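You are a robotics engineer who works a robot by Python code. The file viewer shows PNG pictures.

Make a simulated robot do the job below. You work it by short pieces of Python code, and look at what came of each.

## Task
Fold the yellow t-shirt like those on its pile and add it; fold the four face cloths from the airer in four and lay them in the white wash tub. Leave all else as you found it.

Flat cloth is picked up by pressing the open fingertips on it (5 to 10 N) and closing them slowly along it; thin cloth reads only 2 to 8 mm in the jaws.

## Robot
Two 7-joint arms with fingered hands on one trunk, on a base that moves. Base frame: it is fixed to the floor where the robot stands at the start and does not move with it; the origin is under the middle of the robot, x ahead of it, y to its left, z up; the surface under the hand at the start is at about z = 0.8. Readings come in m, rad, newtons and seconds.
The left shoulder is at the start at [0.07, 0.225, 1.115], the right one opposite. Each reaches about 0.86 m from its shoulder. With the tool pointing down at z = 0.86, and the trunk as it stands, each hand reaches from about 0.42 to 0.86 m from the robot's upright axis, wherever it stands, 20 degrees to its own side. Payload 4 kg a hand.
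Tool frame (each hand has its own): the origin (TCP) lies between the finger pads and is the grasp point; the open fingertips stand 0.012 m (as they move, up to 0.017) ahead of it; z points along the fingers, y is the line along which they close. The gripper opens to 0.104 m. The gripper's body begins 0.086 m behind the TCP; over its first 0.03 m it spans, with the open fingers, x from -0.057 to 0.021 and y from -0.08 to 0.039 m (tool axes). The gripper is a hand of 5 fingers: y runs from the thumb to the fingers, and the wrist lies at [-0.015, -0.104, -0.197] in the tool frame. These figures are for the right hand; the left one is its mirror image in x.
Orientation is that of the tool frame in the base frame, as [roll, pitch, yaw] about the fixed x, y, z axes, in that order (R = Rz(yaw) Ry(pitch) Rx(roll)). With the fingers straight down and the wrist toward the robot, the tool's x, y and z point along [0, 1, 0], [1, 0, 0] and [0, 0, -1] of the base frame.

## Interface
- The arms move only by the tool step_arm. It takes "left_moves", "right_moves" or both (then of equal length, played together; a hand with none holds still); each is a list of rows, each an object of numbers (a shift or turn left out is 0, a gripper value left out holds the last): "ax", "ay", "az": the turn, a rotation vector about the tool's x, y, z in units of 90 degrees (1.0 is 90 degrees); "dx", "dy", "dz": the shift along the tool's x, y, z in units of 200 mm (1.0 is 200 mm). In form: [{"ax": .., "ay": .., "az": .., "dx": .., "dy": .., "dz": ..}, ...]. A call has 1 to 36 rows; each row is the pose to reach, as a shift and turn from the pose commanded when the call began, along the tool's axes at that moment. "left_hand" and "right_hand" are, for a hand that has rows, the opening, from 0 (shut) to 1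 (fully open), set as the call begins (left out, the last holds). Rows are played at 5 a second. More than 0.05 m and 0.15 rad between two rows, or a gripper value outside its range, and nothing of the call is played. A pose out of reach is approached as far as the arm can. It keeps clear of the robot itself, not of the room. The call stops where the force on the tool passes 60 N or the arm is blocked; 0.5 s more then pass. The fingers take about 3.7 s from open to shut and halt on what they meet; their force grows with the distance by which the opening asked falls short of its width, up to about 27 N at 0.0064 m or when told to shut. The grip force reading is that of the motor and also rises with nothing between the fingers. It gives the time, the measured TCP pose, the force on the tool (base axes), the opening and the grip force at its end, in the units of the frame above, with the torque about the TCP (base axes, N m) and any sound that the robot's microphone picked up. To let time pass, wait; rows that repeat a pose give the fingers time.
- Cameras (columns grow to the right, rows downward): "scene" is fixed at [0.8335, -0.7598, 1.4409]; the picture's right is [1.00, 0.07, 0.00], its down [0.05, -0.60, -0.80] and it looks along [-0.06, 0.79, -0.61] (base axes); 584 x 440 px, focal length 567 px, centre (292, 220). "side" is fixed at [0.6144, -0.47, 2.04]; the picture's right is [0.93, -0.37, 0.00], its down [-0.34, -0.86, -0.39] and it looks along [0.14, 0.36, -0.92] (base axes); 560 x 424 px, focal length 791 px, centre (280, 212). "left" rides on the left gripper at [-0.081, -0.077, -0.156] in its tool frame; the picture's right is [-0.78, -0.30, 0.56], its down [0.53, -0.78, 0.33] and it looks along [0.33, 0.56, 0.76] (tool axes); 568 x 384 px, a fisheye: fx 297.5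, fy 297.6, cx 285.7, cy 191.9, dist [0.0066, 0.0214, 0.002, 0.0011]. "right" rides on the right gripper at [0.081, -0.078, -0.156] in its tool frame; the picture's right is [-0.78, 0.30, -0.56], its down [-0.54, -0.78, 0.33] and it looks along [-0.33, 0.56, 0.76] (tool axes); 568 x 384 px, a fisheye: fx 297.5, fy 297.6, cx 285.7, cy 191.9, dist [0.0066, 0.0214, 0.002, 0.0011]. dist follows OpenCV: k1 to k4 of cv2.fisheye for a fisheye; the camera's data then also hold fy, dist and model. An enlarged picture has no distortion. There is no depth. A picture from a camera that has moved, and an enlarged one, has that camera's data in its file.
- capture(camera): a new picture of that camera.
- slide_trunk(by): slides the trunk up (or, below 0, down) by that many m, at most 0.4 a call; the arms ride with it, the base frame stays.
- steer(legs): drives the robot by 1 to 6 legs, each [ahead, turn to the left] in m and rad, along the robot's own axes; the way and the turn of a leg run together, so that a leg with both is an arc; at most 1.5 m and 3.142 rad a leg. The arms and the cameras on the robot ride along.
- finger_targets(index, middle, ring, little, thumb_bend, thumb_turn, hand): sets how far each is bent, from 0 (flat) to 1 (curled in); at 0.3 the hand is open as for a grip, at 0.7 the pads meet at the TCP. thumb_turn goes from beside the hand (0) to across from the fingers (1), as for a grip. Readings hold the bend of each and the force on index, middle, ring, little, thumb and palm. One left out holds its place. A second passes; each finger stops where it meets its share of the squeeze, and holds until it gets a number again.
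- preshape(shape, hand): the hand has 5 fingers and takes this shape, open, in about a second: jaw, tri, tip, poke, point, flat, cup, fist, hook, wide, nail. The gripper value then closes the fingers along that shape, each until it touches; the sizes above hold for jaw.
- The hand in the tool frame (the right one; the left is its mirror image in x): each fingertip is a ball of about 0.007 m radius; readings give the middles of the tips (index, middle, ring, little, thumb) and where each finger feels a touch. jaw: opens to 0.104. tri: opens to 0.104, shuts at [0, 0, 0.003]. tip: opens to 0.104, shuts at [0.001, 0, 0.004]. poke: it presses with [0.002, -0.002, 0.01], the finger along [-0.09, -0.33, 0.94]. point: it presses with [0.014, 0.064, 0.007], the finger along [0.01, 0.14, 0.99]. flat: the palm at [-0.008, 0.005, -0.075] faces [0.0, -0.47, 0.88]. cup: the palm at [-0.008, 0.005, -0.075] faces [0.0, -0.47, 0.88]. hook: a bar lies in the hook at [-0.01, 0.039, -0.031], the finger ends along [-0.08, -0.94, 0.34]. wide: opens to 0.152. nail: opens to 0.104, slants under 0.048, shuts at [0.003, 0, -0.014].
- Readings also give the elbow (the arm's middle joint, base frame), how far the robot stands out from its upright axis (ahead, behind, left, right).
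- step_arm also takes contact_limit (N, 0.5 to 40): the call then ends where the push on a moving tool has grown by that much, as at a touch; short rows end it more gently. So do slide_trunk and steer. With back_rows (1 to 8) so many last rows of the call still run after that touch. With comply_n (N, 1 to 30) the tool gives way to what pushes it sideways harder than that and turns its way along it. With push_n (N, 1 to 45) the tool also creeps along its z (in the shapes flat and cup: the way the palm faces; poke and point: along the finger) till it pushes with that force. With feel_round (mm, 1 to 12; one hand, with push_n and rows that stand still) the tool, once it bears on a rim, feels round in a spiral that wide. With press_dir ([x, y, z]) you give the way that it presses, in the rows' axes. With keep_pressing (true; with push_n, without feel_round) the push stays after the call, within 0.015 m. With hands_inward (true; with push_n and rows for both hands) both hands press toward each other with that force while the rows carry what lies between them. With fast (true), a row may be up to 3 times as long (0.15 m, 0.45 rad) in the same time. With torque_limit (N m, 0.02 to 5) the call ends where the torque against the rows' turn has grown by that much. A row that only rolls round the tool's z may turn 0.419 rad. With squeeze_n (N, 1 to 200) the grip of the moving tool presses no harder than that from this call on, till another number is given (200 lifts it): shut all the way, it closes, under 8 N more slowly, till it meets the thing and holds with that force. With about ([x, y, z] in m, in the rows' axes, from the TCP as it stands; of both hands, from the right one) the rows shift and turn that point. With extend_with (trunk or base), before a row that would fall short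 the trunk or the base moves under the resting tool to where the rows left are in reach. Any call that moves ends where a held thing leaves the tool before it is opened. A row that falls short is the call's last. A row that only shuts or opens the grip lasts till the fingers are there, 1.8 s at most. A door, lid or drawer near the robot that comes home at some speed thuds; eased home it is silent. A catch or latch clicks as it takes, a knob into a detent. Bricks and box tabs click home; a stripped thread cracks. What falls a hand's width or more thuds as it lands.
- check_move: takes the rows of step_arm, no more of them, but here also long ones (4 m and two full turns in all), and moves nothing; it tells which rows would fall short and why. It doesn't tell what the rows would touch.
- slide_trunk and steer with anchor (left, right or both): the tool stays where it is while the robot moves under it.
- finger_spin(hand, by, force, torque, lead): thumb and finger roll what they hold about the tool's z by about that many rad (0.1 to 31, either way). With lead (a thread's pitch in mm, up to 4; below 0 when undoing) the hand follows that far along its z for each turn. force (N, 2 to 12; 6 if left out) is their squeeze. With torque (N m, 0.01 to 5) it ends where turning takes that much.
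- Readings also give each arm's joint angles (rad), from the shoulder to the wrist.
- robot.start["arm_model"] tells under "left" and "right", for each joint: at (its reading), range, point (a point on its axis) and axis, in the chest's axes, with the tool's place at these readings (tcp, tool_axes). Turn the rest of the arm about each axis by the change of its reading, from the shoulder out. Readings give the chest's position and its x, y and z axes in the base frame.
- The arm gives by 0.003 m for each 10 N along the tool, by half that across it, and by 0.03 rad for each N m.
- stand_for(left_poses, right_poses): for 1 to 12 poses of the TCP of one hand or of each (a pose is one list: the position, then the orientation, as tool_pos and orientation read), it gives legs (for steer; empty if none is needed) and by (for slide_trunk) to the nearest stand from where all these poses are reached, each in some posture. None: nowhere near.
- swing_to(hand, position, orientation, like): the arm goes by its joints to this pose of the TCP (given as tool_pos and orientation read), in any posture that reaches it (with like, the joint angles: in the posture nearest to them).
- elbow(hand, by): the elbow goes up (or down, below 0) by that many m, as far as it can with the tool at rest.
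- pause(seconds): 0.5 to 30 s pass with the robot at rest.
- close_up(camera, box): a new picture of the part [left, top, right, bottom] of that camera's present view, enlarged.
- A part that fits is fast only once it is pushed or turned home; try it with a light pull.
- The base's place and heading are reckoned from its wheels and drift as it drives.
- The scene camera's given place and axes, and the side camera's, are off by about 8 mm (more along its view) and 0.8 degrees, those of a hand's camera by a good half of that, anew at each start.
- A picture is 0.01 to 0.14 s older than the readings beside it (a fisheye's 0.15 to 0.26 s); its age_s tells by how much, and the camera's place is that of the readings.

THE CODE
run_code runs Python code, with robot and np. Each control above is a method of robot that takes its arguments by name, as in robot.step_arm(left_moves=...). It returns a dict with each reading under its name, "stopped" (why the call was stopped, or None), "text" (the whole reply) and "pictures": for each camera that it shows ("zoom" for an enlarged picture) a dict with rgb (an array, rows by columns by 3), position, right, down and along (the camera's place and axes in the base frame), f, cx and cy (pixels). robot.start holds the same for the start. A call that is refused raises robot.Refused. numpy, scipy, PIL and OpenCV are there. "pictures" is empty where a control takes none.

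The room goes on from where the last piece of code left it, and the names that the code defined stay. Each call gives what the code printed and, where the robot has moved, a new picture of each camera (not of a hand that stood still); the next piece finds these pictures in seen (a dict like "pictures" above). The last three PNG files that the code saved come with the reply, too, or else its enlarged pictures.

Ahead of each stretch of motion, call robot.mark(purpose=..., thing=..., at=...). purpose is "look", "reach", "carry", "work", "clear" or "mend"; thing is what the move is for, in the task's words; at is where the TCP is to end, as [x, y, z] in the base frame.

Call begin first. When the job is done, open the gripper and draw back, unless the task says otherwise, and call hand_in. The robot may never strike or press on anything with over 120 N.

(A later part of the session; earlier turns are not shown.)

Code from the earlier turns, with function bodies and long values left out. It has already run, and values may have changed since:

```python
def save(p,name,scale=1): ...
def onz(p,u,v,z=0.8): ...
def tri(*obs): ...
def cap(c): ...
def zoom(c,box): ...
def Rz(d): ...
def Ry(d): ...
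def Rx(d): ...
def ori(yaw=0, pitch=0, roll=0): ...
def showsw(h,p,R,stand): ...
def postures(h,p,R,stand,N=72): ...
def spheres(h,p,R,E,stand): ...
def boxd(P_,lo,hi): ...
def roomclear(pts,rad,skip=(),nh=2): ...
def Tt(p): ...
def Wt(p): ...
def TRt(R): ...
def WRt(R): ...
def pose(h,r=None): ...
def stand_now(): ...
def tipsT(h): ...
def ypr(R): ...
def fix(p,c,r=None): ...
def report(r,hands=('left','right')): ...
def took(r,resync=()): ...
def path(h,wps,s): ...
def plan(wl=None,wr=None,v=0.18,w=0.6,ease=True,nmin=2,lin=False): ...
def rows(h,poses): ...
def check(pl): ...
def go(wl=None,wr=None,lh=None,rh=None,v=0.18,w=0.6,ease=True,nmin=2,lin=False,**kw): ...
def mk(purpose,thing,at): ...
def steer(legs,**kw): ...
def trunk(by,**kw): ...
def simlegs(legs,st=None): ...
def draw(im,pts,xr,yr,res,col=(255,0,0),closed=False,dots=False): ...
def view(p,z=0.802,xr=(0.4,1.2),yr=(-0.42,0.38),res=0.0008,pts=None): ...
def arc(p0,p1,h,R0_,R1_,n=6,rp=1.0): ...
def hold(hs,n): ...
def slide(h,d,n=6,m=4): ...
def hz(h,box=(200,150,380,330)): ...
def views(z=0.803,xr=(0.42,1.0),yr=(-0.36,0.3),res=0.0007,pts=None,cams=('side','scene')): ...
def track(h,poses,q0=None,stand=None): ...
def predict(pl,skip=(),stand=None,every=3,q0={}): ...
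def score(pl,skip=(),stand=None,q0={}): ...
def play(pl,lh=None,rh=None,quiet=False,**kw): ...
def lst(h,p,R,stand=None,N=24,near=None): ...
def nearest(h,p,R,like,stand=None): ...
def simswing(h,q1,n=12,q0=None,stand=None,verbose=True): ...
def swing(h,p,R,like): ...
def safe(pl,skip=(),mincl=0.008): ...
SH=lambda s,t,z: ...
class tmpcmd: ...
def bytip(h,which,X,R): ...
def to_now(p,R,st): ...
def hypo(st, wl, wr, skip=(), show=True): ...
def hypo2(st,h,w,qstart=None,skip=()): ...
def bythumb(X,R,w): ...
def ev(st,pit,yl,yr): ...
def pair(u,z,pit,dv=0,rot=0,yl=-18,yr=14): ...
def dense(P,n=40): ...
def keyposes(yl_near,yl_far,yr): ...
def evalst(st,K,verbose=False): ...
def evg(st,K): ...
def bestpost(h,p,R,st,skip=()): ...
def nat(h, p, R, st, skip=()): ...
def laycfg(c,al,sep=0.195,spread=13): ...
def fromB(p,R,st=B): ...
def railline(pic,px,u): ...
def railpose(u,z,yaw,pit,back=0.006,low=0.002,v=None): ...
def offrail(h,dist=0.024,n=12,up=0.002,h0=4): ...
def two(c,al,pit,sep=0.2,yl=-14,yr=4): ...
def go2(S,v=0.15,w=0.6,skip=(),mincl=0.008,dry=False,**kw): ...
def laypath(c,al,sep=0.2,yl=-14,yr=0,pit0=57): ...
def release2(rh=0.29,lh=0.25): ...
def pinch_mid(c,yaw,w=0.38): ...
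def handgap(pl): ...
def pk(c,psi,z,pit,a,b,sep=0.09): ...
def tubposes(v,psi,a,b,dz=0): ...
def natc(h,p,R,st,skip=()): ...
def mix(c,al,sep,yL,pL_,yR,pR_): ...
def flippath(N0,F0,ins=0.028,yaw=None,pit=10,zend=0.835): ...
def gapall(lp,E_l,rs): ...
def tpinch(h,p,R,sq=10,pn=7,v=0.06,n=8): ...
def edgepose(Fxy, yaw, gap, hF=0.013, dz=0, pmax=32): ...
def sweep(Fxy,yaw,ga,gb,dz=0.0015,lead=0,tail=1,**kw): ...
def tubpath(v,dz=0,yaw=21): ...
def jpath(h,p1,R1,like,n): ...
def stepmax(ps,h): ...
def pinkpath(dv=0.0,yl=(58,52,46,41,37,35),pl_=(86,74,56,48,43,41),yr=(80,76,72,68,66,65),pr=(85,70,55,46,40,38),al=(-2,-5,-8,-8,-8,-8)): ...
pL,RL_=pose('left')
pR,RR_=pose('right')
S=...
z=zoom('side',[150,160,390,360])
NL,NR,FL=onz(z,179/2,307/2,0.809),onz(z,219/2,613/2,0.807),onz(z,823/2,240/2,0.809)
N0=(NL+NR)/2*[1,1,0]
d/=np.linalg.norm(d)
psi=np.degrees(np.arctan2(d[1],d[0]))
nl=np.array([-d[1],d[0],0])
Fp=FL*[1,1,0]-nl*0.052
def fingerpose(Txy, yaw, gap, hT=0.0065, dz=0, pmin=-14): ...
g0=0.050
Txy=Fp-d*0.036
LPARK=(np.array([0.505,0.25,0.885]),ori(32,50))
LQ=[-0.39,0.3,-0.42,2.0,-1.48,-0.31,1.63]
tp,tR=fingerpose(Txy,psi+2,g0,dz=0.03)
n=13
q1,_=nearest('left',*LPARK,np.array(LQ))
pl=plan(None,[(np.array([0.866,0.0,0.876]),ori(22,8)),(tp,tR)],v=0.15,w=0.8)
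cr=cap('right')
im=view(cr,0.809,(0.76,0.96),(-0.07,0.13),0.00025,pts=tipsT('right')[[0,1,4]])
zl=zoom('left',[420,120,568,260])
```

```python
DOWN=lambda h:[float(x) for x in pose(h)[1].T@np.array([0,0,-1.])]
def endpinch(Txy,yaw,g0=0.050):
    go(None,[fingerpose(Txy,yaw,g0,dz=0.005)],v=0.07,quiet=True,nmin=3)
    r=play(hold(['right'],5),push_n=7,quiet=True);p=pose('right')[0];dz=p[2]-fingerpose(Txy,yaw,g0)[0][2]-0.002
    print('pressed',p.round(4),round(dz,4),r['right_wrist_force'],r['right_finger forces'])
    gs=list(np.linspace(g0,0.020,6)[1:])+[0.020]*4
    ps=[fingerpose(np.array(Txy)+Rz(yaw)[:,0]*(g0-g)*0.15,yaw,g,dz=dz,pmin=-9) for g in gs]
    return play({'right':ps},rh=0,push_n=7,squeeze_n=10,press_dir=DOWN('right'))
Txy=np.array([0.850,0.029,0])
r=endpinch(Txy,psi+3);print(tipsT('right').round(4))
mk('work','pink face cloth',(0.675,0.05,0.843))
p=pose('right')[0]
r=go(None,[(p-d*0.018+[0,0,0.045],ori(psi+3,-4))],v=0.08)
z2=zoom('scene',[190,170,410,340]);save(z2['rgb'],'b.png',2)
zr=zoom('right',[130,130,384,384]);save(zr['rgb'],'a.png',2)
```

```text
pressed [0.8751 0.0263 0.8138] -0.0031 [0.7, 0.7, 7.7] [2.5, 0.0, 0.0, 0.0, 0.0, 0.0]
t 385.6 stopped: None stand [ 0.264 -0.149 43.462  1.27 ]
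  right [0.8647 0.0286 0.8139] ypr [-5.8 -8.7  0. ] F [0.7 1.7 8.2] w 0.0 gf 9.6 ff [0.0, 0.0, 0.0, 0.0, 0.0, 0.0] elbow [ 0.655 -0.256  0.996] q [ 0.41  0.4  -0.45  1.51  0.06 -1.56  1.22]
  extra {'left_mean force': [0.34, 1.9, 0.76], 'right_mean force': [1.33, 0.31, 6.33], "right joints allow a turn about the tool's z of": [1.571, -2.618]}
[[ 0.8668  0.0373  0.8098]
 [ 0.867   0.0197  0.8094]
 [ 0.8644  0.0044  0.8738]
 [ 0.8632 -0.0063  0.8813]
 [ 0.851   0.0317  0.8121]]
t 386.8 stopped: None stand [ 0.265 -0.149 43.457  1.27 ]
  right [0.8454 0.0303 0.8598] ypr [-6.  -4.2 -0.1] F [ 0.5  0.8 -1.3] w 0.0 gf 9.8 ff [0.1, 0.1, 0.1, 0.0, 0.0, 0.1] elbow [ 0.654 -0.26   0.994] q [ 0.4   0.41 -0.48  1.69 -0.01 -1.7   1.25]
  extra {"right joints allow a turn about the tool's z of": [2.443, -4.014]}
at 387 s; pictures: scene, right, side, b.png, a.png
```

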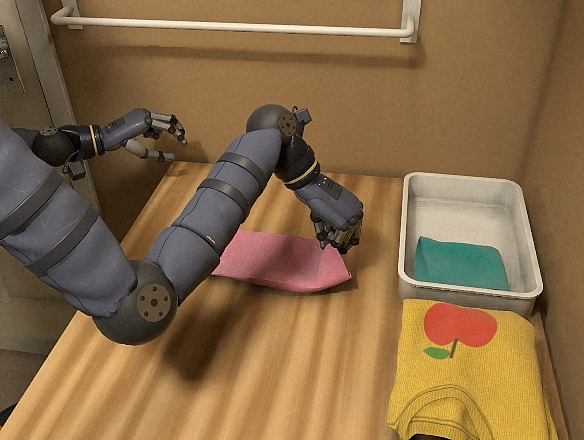

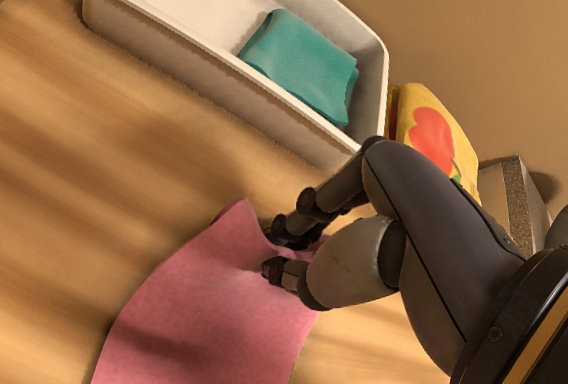

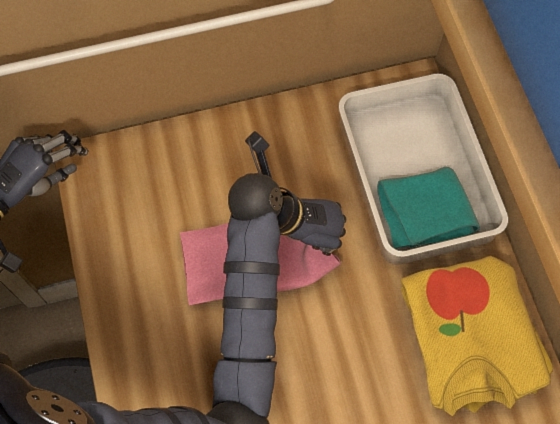

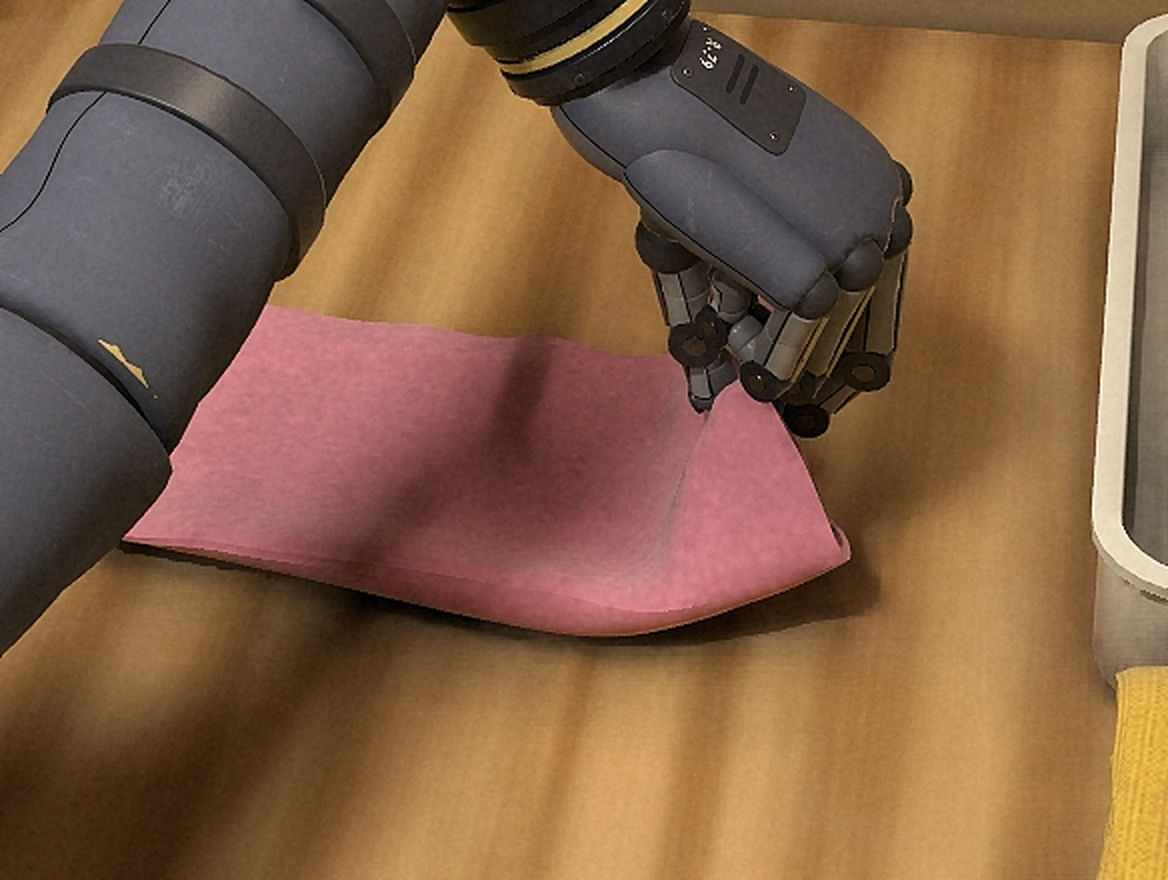

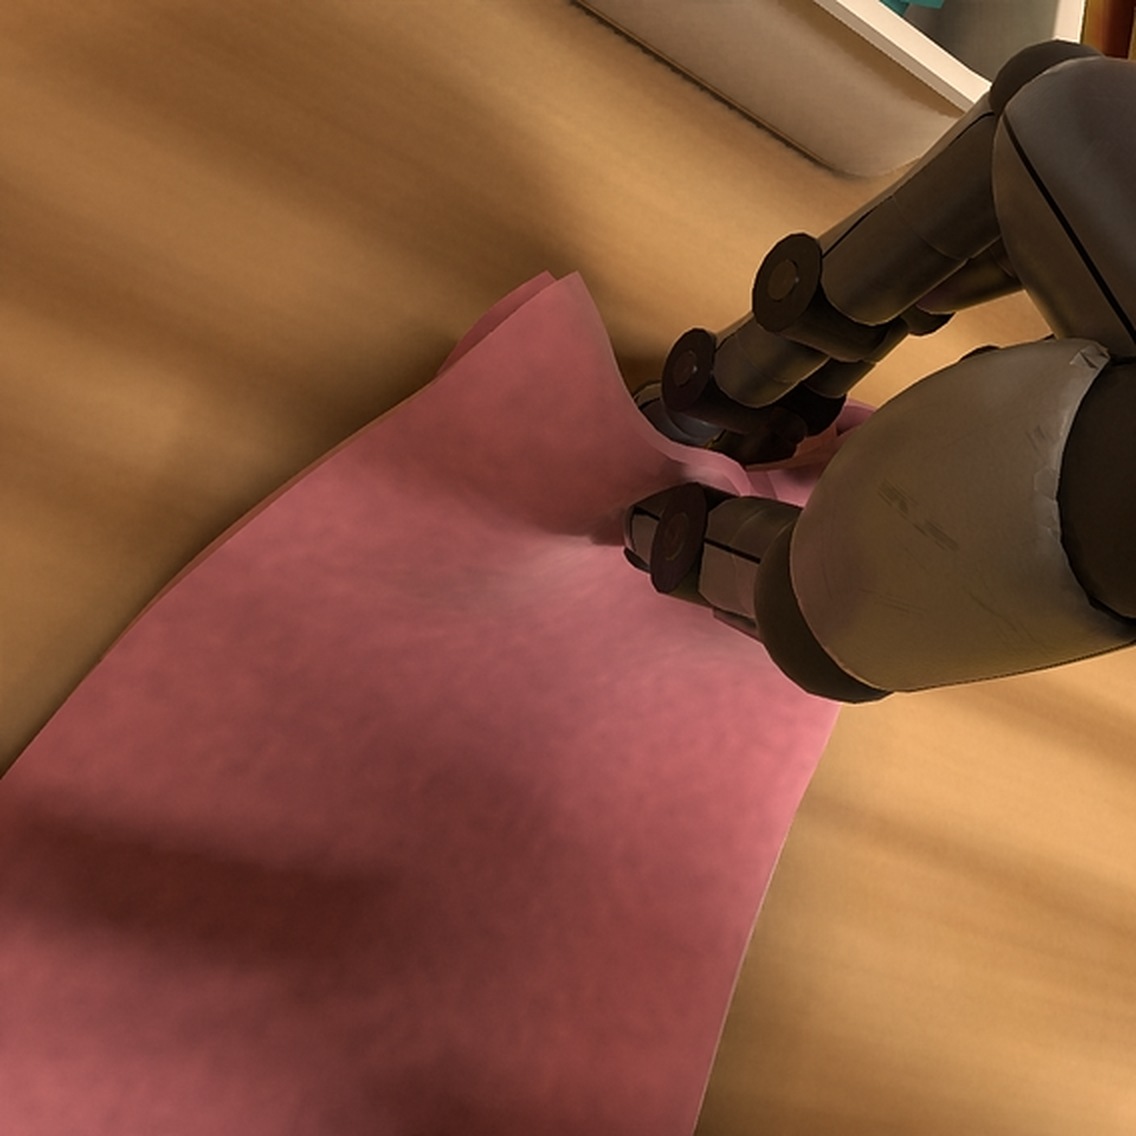

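```python
s=cap('side');print(onz(s,181,232,0.809),onz(s,189,304,0.807))
E0=NL*[1,1,0]-nl*0.050
def flip(E0,d,yaw,ins=0.022,pe=32):
    return [(E0+d*s_+[0,0,zz],ori(yaw,pt)) for s_,zz,pt in[(0.17,0.892,3),(0.115,0.898,pe*0.45),(0.06,0.875,pe*0.8),(ins,0.840,pe)]]
for pe in (25,32):
    pl=plan(None,flip(E0,d,-5,pe=pe),v=0.10,w=0.5);print(pe,handgap({'right':pl['right'],'left':[pose('left')]*len(pl['right'])}),score(pl,skip=('table',)));check(pl)
```

```text
[0.63877835 0.11474354 0.809     ] [ 0.62451571 -0.00943571  0.807     ]
25 0.017 {'right': ((0.085, 'tub15'), 'err 0.000', 'dq 0.09', 'lim 0.01', array([ 0.56, -0.23,  0.95]), array([ 0.24,  0.18, -1.1 ,  1.76, -0.79, -1.98,  1.64]))}
13 rows: every row is in reach
right fingertips at the last pose, as now bent (base frame): [[0.66, -0.002, 0.836], [0.658, -0.02, 0.837], [0.618, -0.028, 0.897], [0.614, -0.04, 0.902], [0.645, -0.007, 0.831]]
32 -0.006 {'right': ((0.085, 'tub15'), 'err 0.000', 'dq 0.11', 'lim 0.01', array([ 0.56, -0.23,  0.95]), array([ 0.24,  0.16, -1.15,  1.68, -0.91, -1.99,  1.67]))}
13 rows: every row is in reach
right fingertips at the last pose, as now bent (base frame): [[0.661, -0.002, 0.837], [0.659, -0.02, 0.838], [0.612, -0.027, 0.893], [0.607, -0.038, 0.897], [0.646, -0.008, 0.83]]
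at 387 s; pictures: scene, side
```

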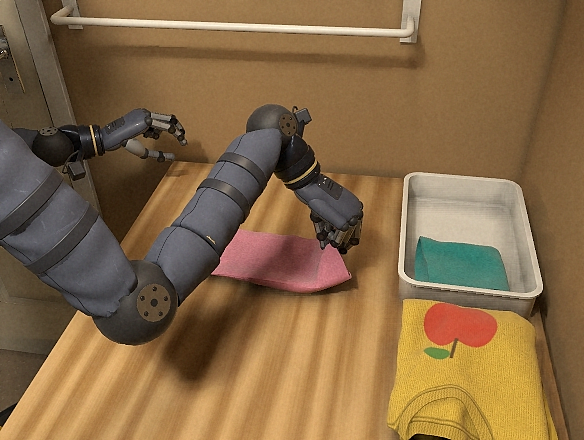

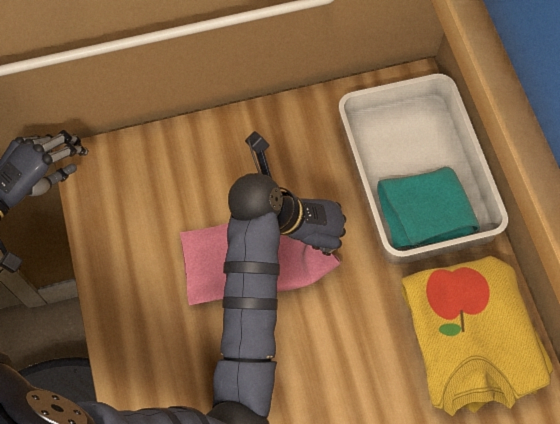

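```python
wr=[(E0+d*s_+[0,0,zz],ori(yw_,pt)) for s_,zz,yw_,pt in[(0.17,0.892,-5,2),(0.115,0.898,-3,9),(0.06,0.875,-1,16),(0.022,0.840,0,20)]]
p0,R0_=pose('left');LPARK=(np.array([0.468,0.245,0.885]),ori(30,50))
wl=[(p0+(LPARK[0]-p0)*t,ori(32-2*t,50)) for t in (0.35,0.75,0.95,1.0)]
pl=plan(wl,wr,v=0.10,w=0.5);print(len(pl['left']),handgap(pl),score(pl,skip=('table',)))
assert handgap(pl)>0.03
r=play(safe(pl,skip=('table',)))
z=zoom('side',[150,160,390,360]);save(z['rgb'],'a.png',2)
z2=zoom('scene',[150,170,370,340]);save(z2['rgb'],'b.png',2)
```

```text
13 0.075 {'left': ((0.073, 'wall15'), 'err 0.000', 'dq 0.05', 'lim 0.46', array([-0.02,  0.08,  1.  ]), array([-0.49,  0.45, -0.38,  2.05, -1.67, -0.3 ,  1.88])), 'right': ((0.085, 'tub15'), 'err 0.000', 'dq 0.08', 'lim 0.06', array([ 0.57, -0.25,  0.95]), array([ 0.22,  0.23, -1.07,  1.85, -0.7 , -1.91,  1.58]))}
{'left': ((0.073, 'wall15'), 'err 0.000', 'dq 0.05', 'lim 0.46', array([-0.02,  0.08,  1.  ]), array([-0.49,  0.45, -0.38,  2.05, -1.67, -0.3 ,  1.88])), 'right': ((0.085, 'tub15'), 'err 0.000', 'dq 0.08', 'lim 0.06', array([ 0.57, -0.25,  0.95]), array([ 0.22,  0.23, -1.07,  1.85, -0.7 , -1.91,  1.58]))}
t 389.8 stopped: None stand [ 0.265 -0.149 43.457  1.27 ]
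  left [0.4681 0.2449 0.8854] ypr [30.1 50.1  0.1] F [-0.7  2.4  1.4] w 0.026 gf 0.0 ff [0.0, 0.0, 0.0, 0.0, 0.0, 0.0] elbow [-0.024  0.077  0.996] q [-0.49  0.45 -0.39  2.05 -1.68 -0.31  1.89]
  right [0.6526 0.062  0.8393] ypr [-0.1 20.1  0. ] F [-0.4 -0.4 -0.6] w 0.0 gf 10.3 ff [0.0, 0.1, 0.0, 0.1, 0.1, 0.0] elbow [ 0.544 -0.255  0.947] q [ 0.15  0.18 -0.97  1.84 -0.8  -1.84  1.51]
  extra {"left joints allow a turn about the tool's z of": [4.887, -1.047], "right joints allow a turn about the tool's z of": [0.524, -5.76]}
at 390 s; pictures: scene, right, left, side, a.png, b.png
```

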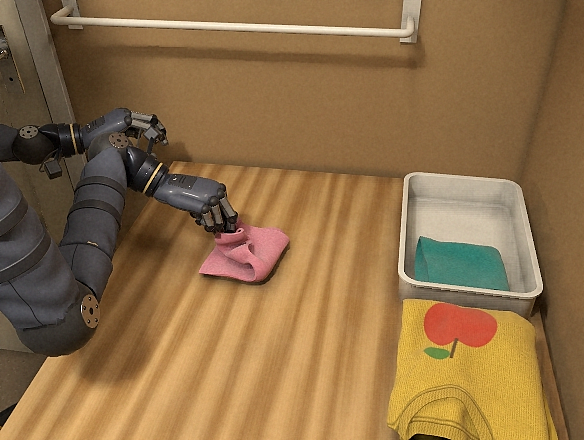

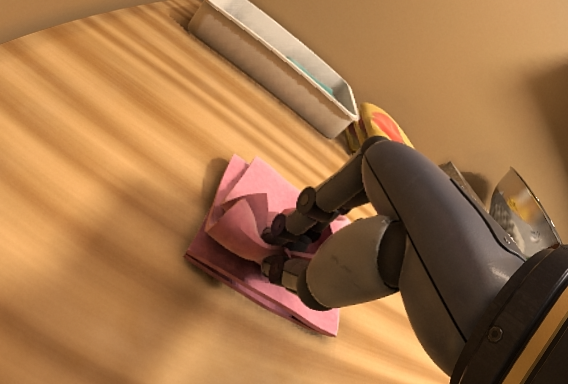

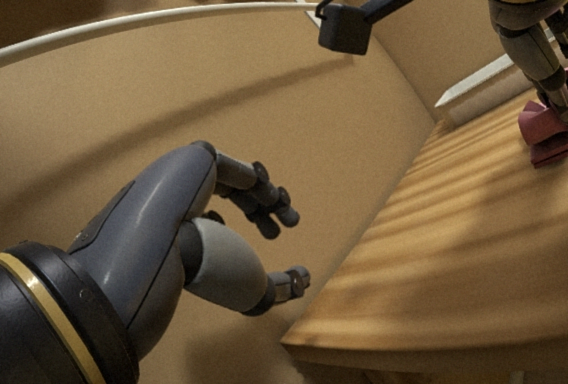

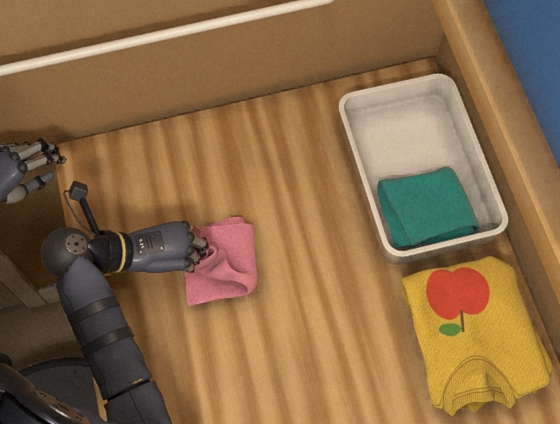

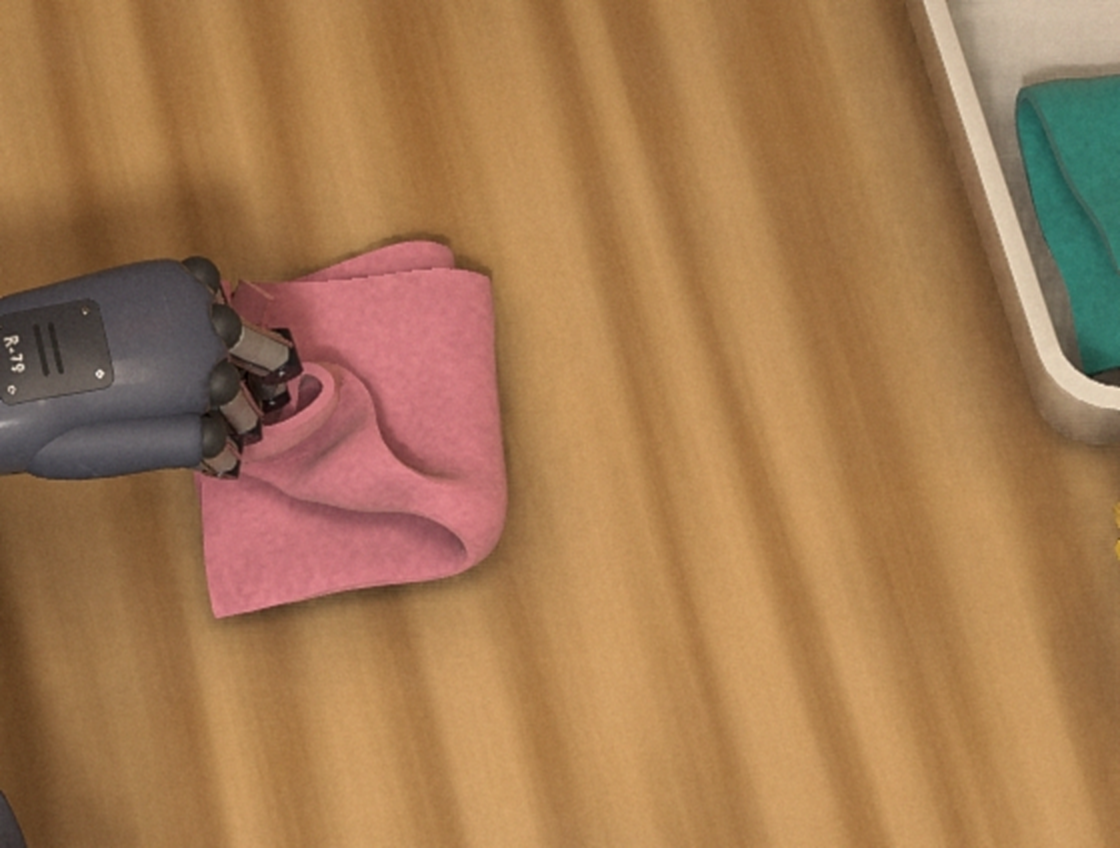

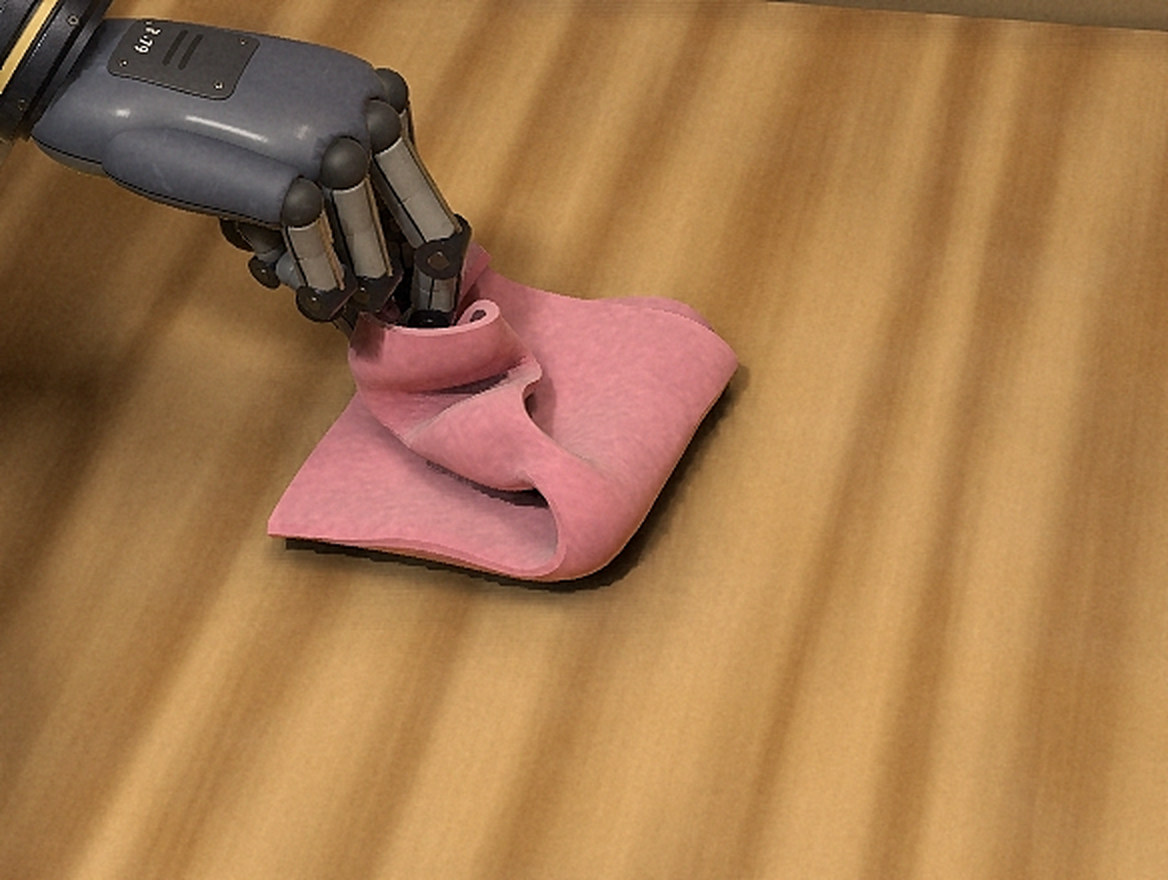

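```python
a=onz(z,215/2,617/2,0.807);print(a,(onz(z,506/2,510/2,0.815)-a)@d,(onz(z,492/2,280/2,0.815)-NL)@d)
p,R=pose('right')
mk('clear','pink face cloth',p-d*0.012+[0,0,0.06])
r=play({'right':slide('right',d*0.002+[0,0,0.012],4,0)},rh=0.36,quiet=True)
r=go(None,[(p-d*0.010+[0,0.004,0.06],ori(5,16))],v=0.10)
z=zoom('side',[150,160,390,360]);save(z['rgb'],'a.png',2)
z2=zoom('scene',[150,170,370,340]);save(z2['rgb'],'b.png',2)
```

```text
[ 0.62338524 -0.01178261  0.807     ] 0.11359488575600386 0.12308479937423558
t 391.9 stopped: None stand [ 0.265 -0.148 43.457  1.27 ]
  right [0.6419 0.0674 0.9   ] ypr [ 4.9 15.8 -0.3] F [-0.8  0.1 -2.1] w 0.0374 gf 0.0 ff [0.0, 0.1, 0.1, 0.0, 0.0, 0.0] elbow [ 0.555 -0.243  0.951] q [ 0.2   0.18 -0.95  2.04 -0.72 -1.95  1.31]
  extra {"right joints allow a turn about the tool's z of": [0.524, -5.76]}
at 392 s; pictures: scene, right, side, a.png, b.png
```

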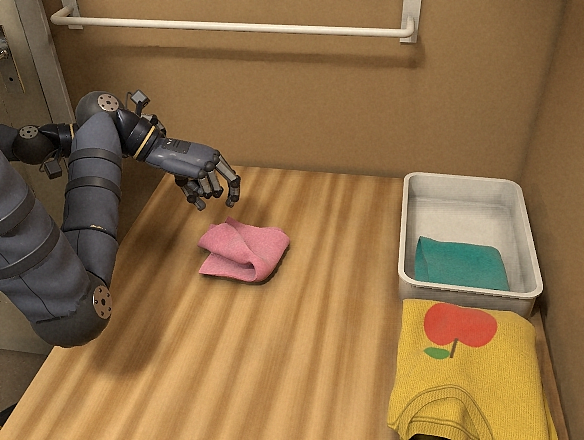

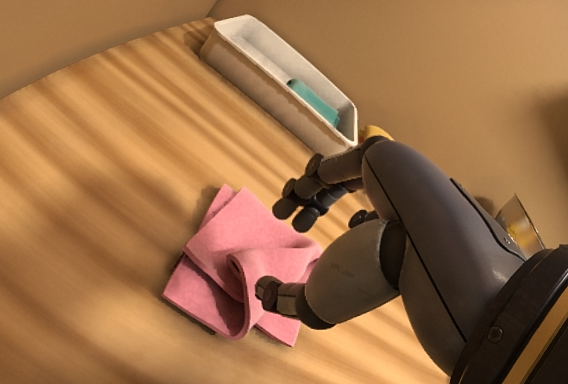

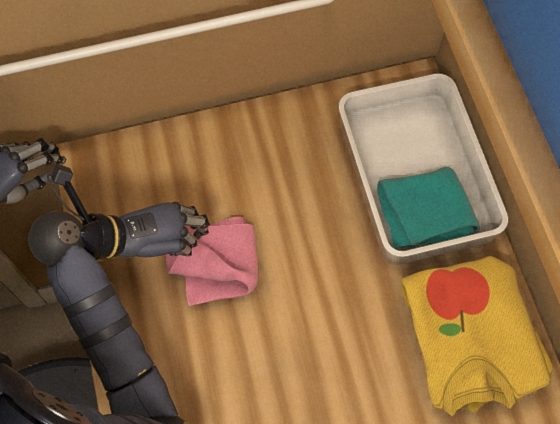

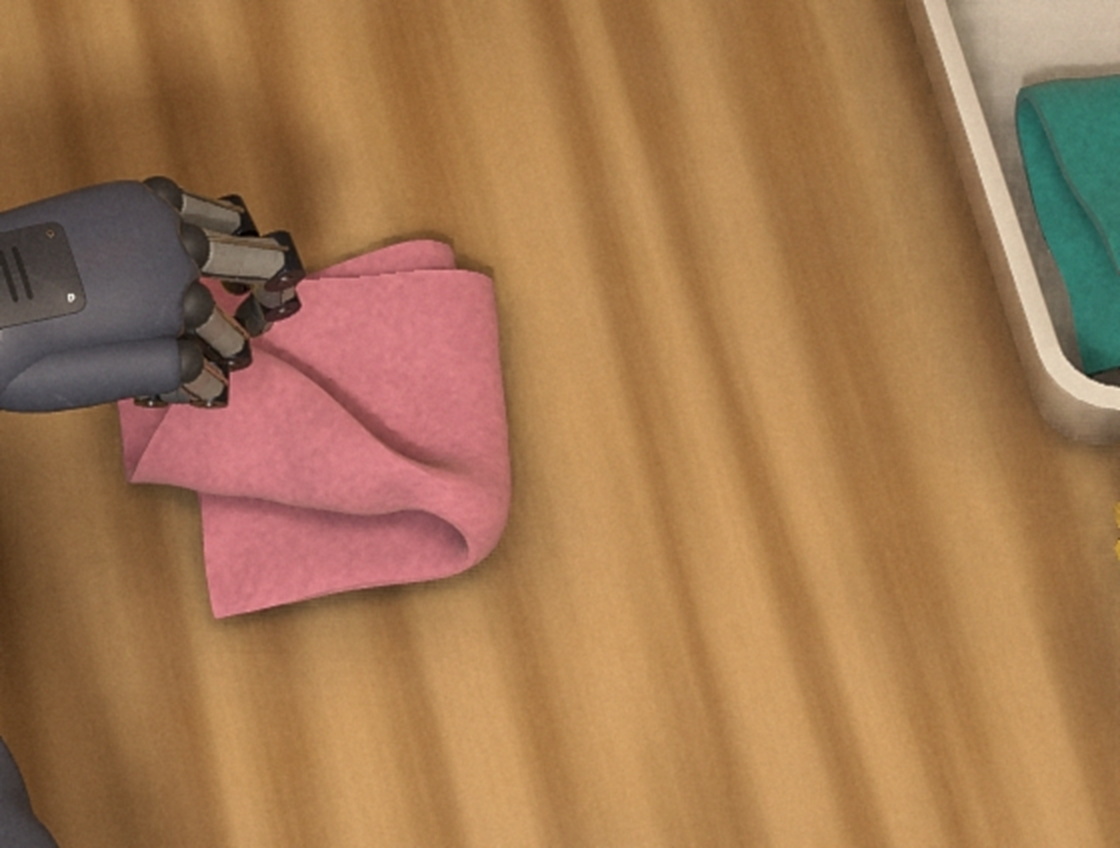

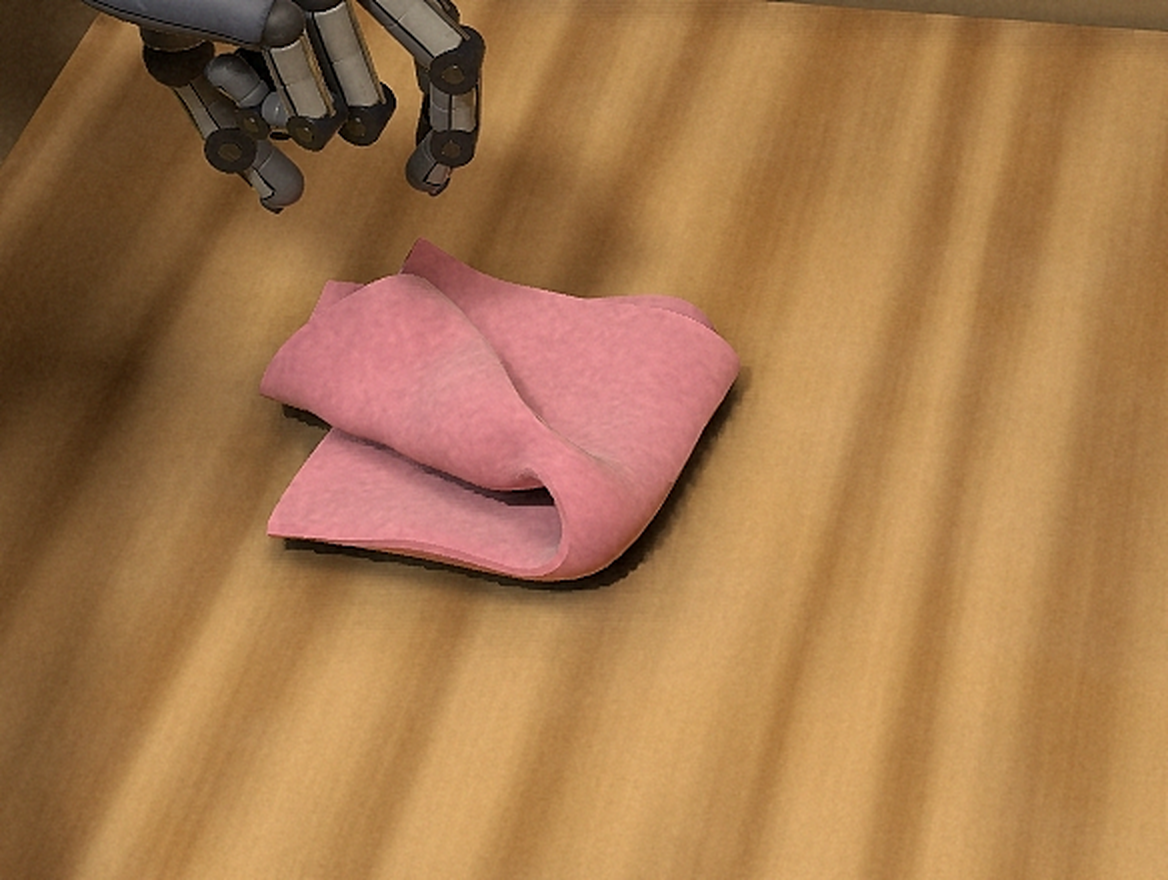

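```python
zr=zoom('right',[150,170,340,360]);save(zr['rgb'],'a.png',2)
print(tri((z,133/2,482/2),(z2,260/2,388/2)))
print(tri((z,430/2,465/2),(z2,545/2,422/2)))
cr=cap('right');im=view(cr,0.835,(0.56,0.80),(-0.07,0.15),0.00025);save(im,'b.png',1)
```

```text
(array([0.60543724, 0.04354897, 0.82185501]), [0.0001, 0.0001])
(array([0.71351258, 0.01054796, 0.84945842]), [0.0014, 0.0014])
at 392 s; pictures: a.png, b.png
```

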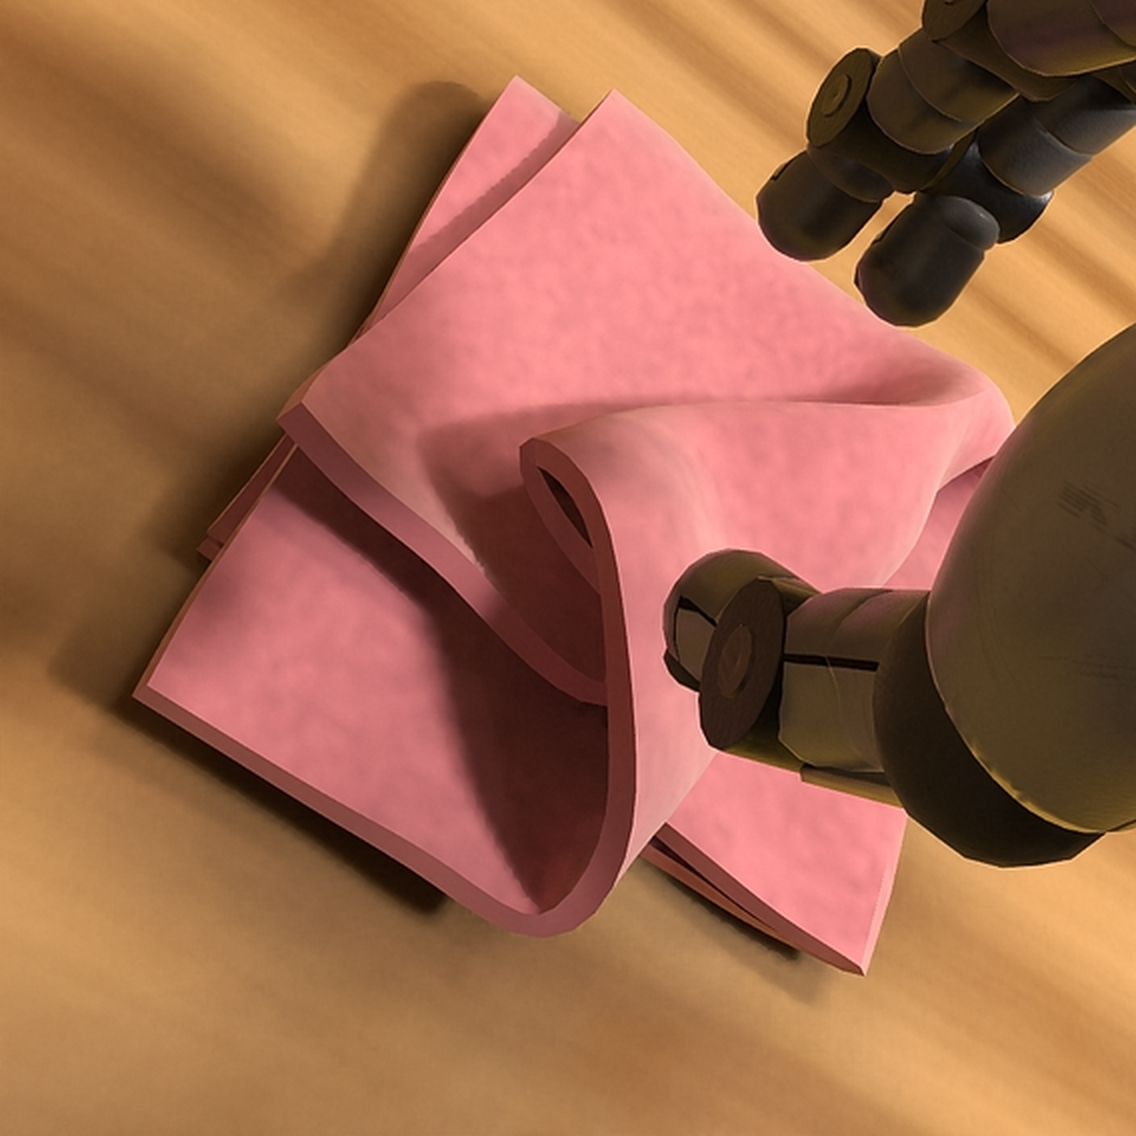

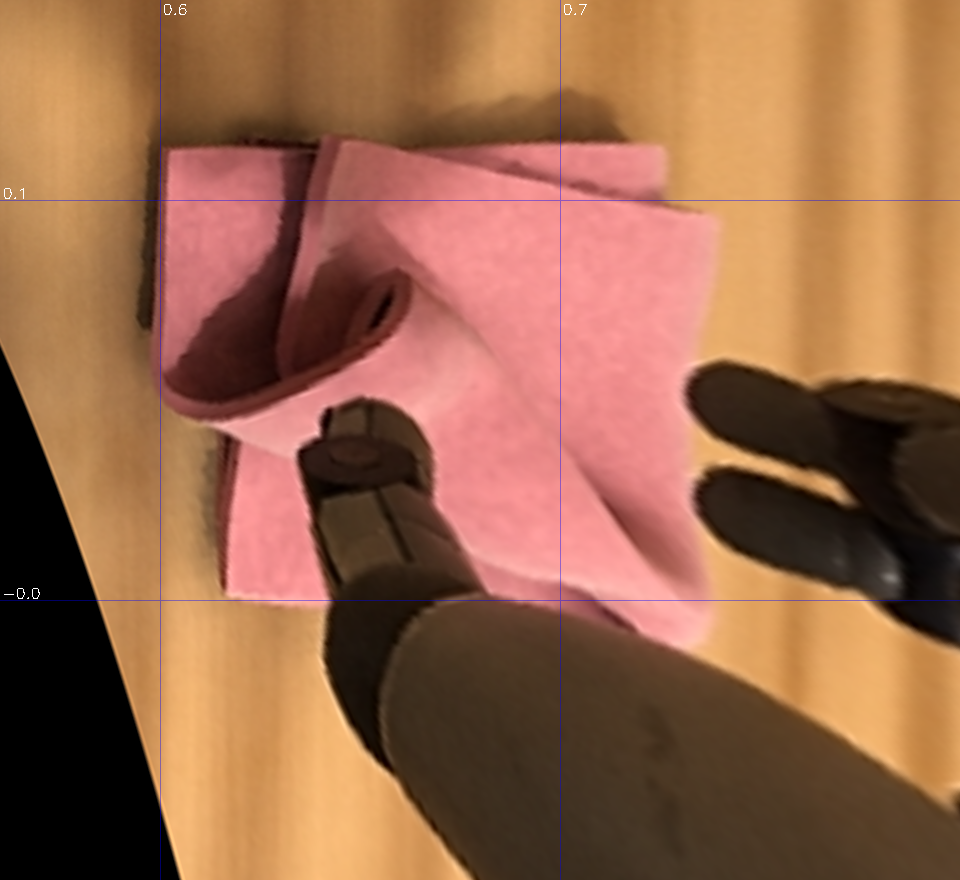

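```python
print('flap',tri((z2,408/2,274/2),(zr,540/2,438/2)))
print('L1c',tri((z2,420/2,239/2),(zr,302/2,403/2)))
print('L2c',tri((z2,328/2,281/2),(zr,148/2,683/2)))
print('L1 spine L',tri((z,488/2,275/2),(zr,612/2,90/2)))
print('bottom R',tri((z2,268/2,528/2),(zr,866/2,965/2)))
print(tipsT('right').round(3))
```

```text
flap (array([0.65061082, 0.08246864, 0.84733078]), [0.0028, 0.0028])
L1c (array([0.64361945, 0.11381953, 0.83643259]), [0.0007, 0.0007])
L2c (array([0.60951473, 0.10915487, 0.81729014]), [0.0003, 0.0003])
L1 spine L (array([0.75683921, 0.09173133, 0.81940791]), [0.0001, 0.0001])
bottom R (array([ 0.62634893, -0.01451588,  0.81485799]), [0.0009, 0.0009])
[[0.667 0.078 0.903]
 [0.669 0.061 0.904]
 [0.623 0.04  0.953]
 [0.62  0.03  0.958]
 [0.616 0.065 0.89 ]]
at 392 s; pictures: none, as the robot has not moved
```

```python
mk('mend','pink face cloth',(0.645,0.0,0.85))
r=play(safe(plan(None,[(np.array([0.664,0.096,0.875]),ori(10,10)),(np.array([0.674,0.100,0.844]),ori(12,6))],v=0.06),skip=('table',)),rh=0.03,quiet=True)
r=play(safe(plan(None,[(np.array([0.664,0.060,0.843]),ori(12,6)),(np.array([0.652,0.020,0.846]),ori(12,6)),(np.array([0.645,-0.005,0.856]),ori(12,8)),(np.array([0.645,-0.008,0.89]),ori(12,10))],v=0.07),skip=('table',)))
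z=zoom('side',[150,160,390,360]);save(z['rgb'],'a.png',2)
z2=zoom('scene',[150,170,370,340]);save(z2['rgb'],'b.png',2)
```

```text
{'right': ((0.101, 'counter5'), 'err 0.000', 'dq 0.06', 'lim 0.07', array([ 0.57, -0.24,  0.96]), array([ 0.23,  0.21, -0.81,  1.87, -0.43, -1.7 ,  1.27]))}
{'right': ((0.017, 'counter5'), 'err 0.000', 'dq 0.05', 'lim 0.17', array([ 0.57, -0.34,  0.96]), array([ 0.02,  0.42, -0.85,  2.3 , -0.55, -1.84,  1.27]))}
t 396.7 stopped: None stand [ 0.265 -0.148 43.457  1.269]
  right [ 0.6445 -0.0079  0.8906] ypr [11.9 10.1 -0.1] F [-0.3  0.4 -2.3] w 0.0025 gf 0.1 ff [0.0, 0.0, 0.1, 0.0, 0.0, 0.0] elbow [ 0.559 -0.338  0.959] q [-0.    0.4  -0.83  2.3  -0.57 -1.83  1.24]
  extra {"right joints allow a turn about the tool's z of": [0.698, -5.934]}
at 397 s; pictures: scene, right, side, a.png, b.png
```

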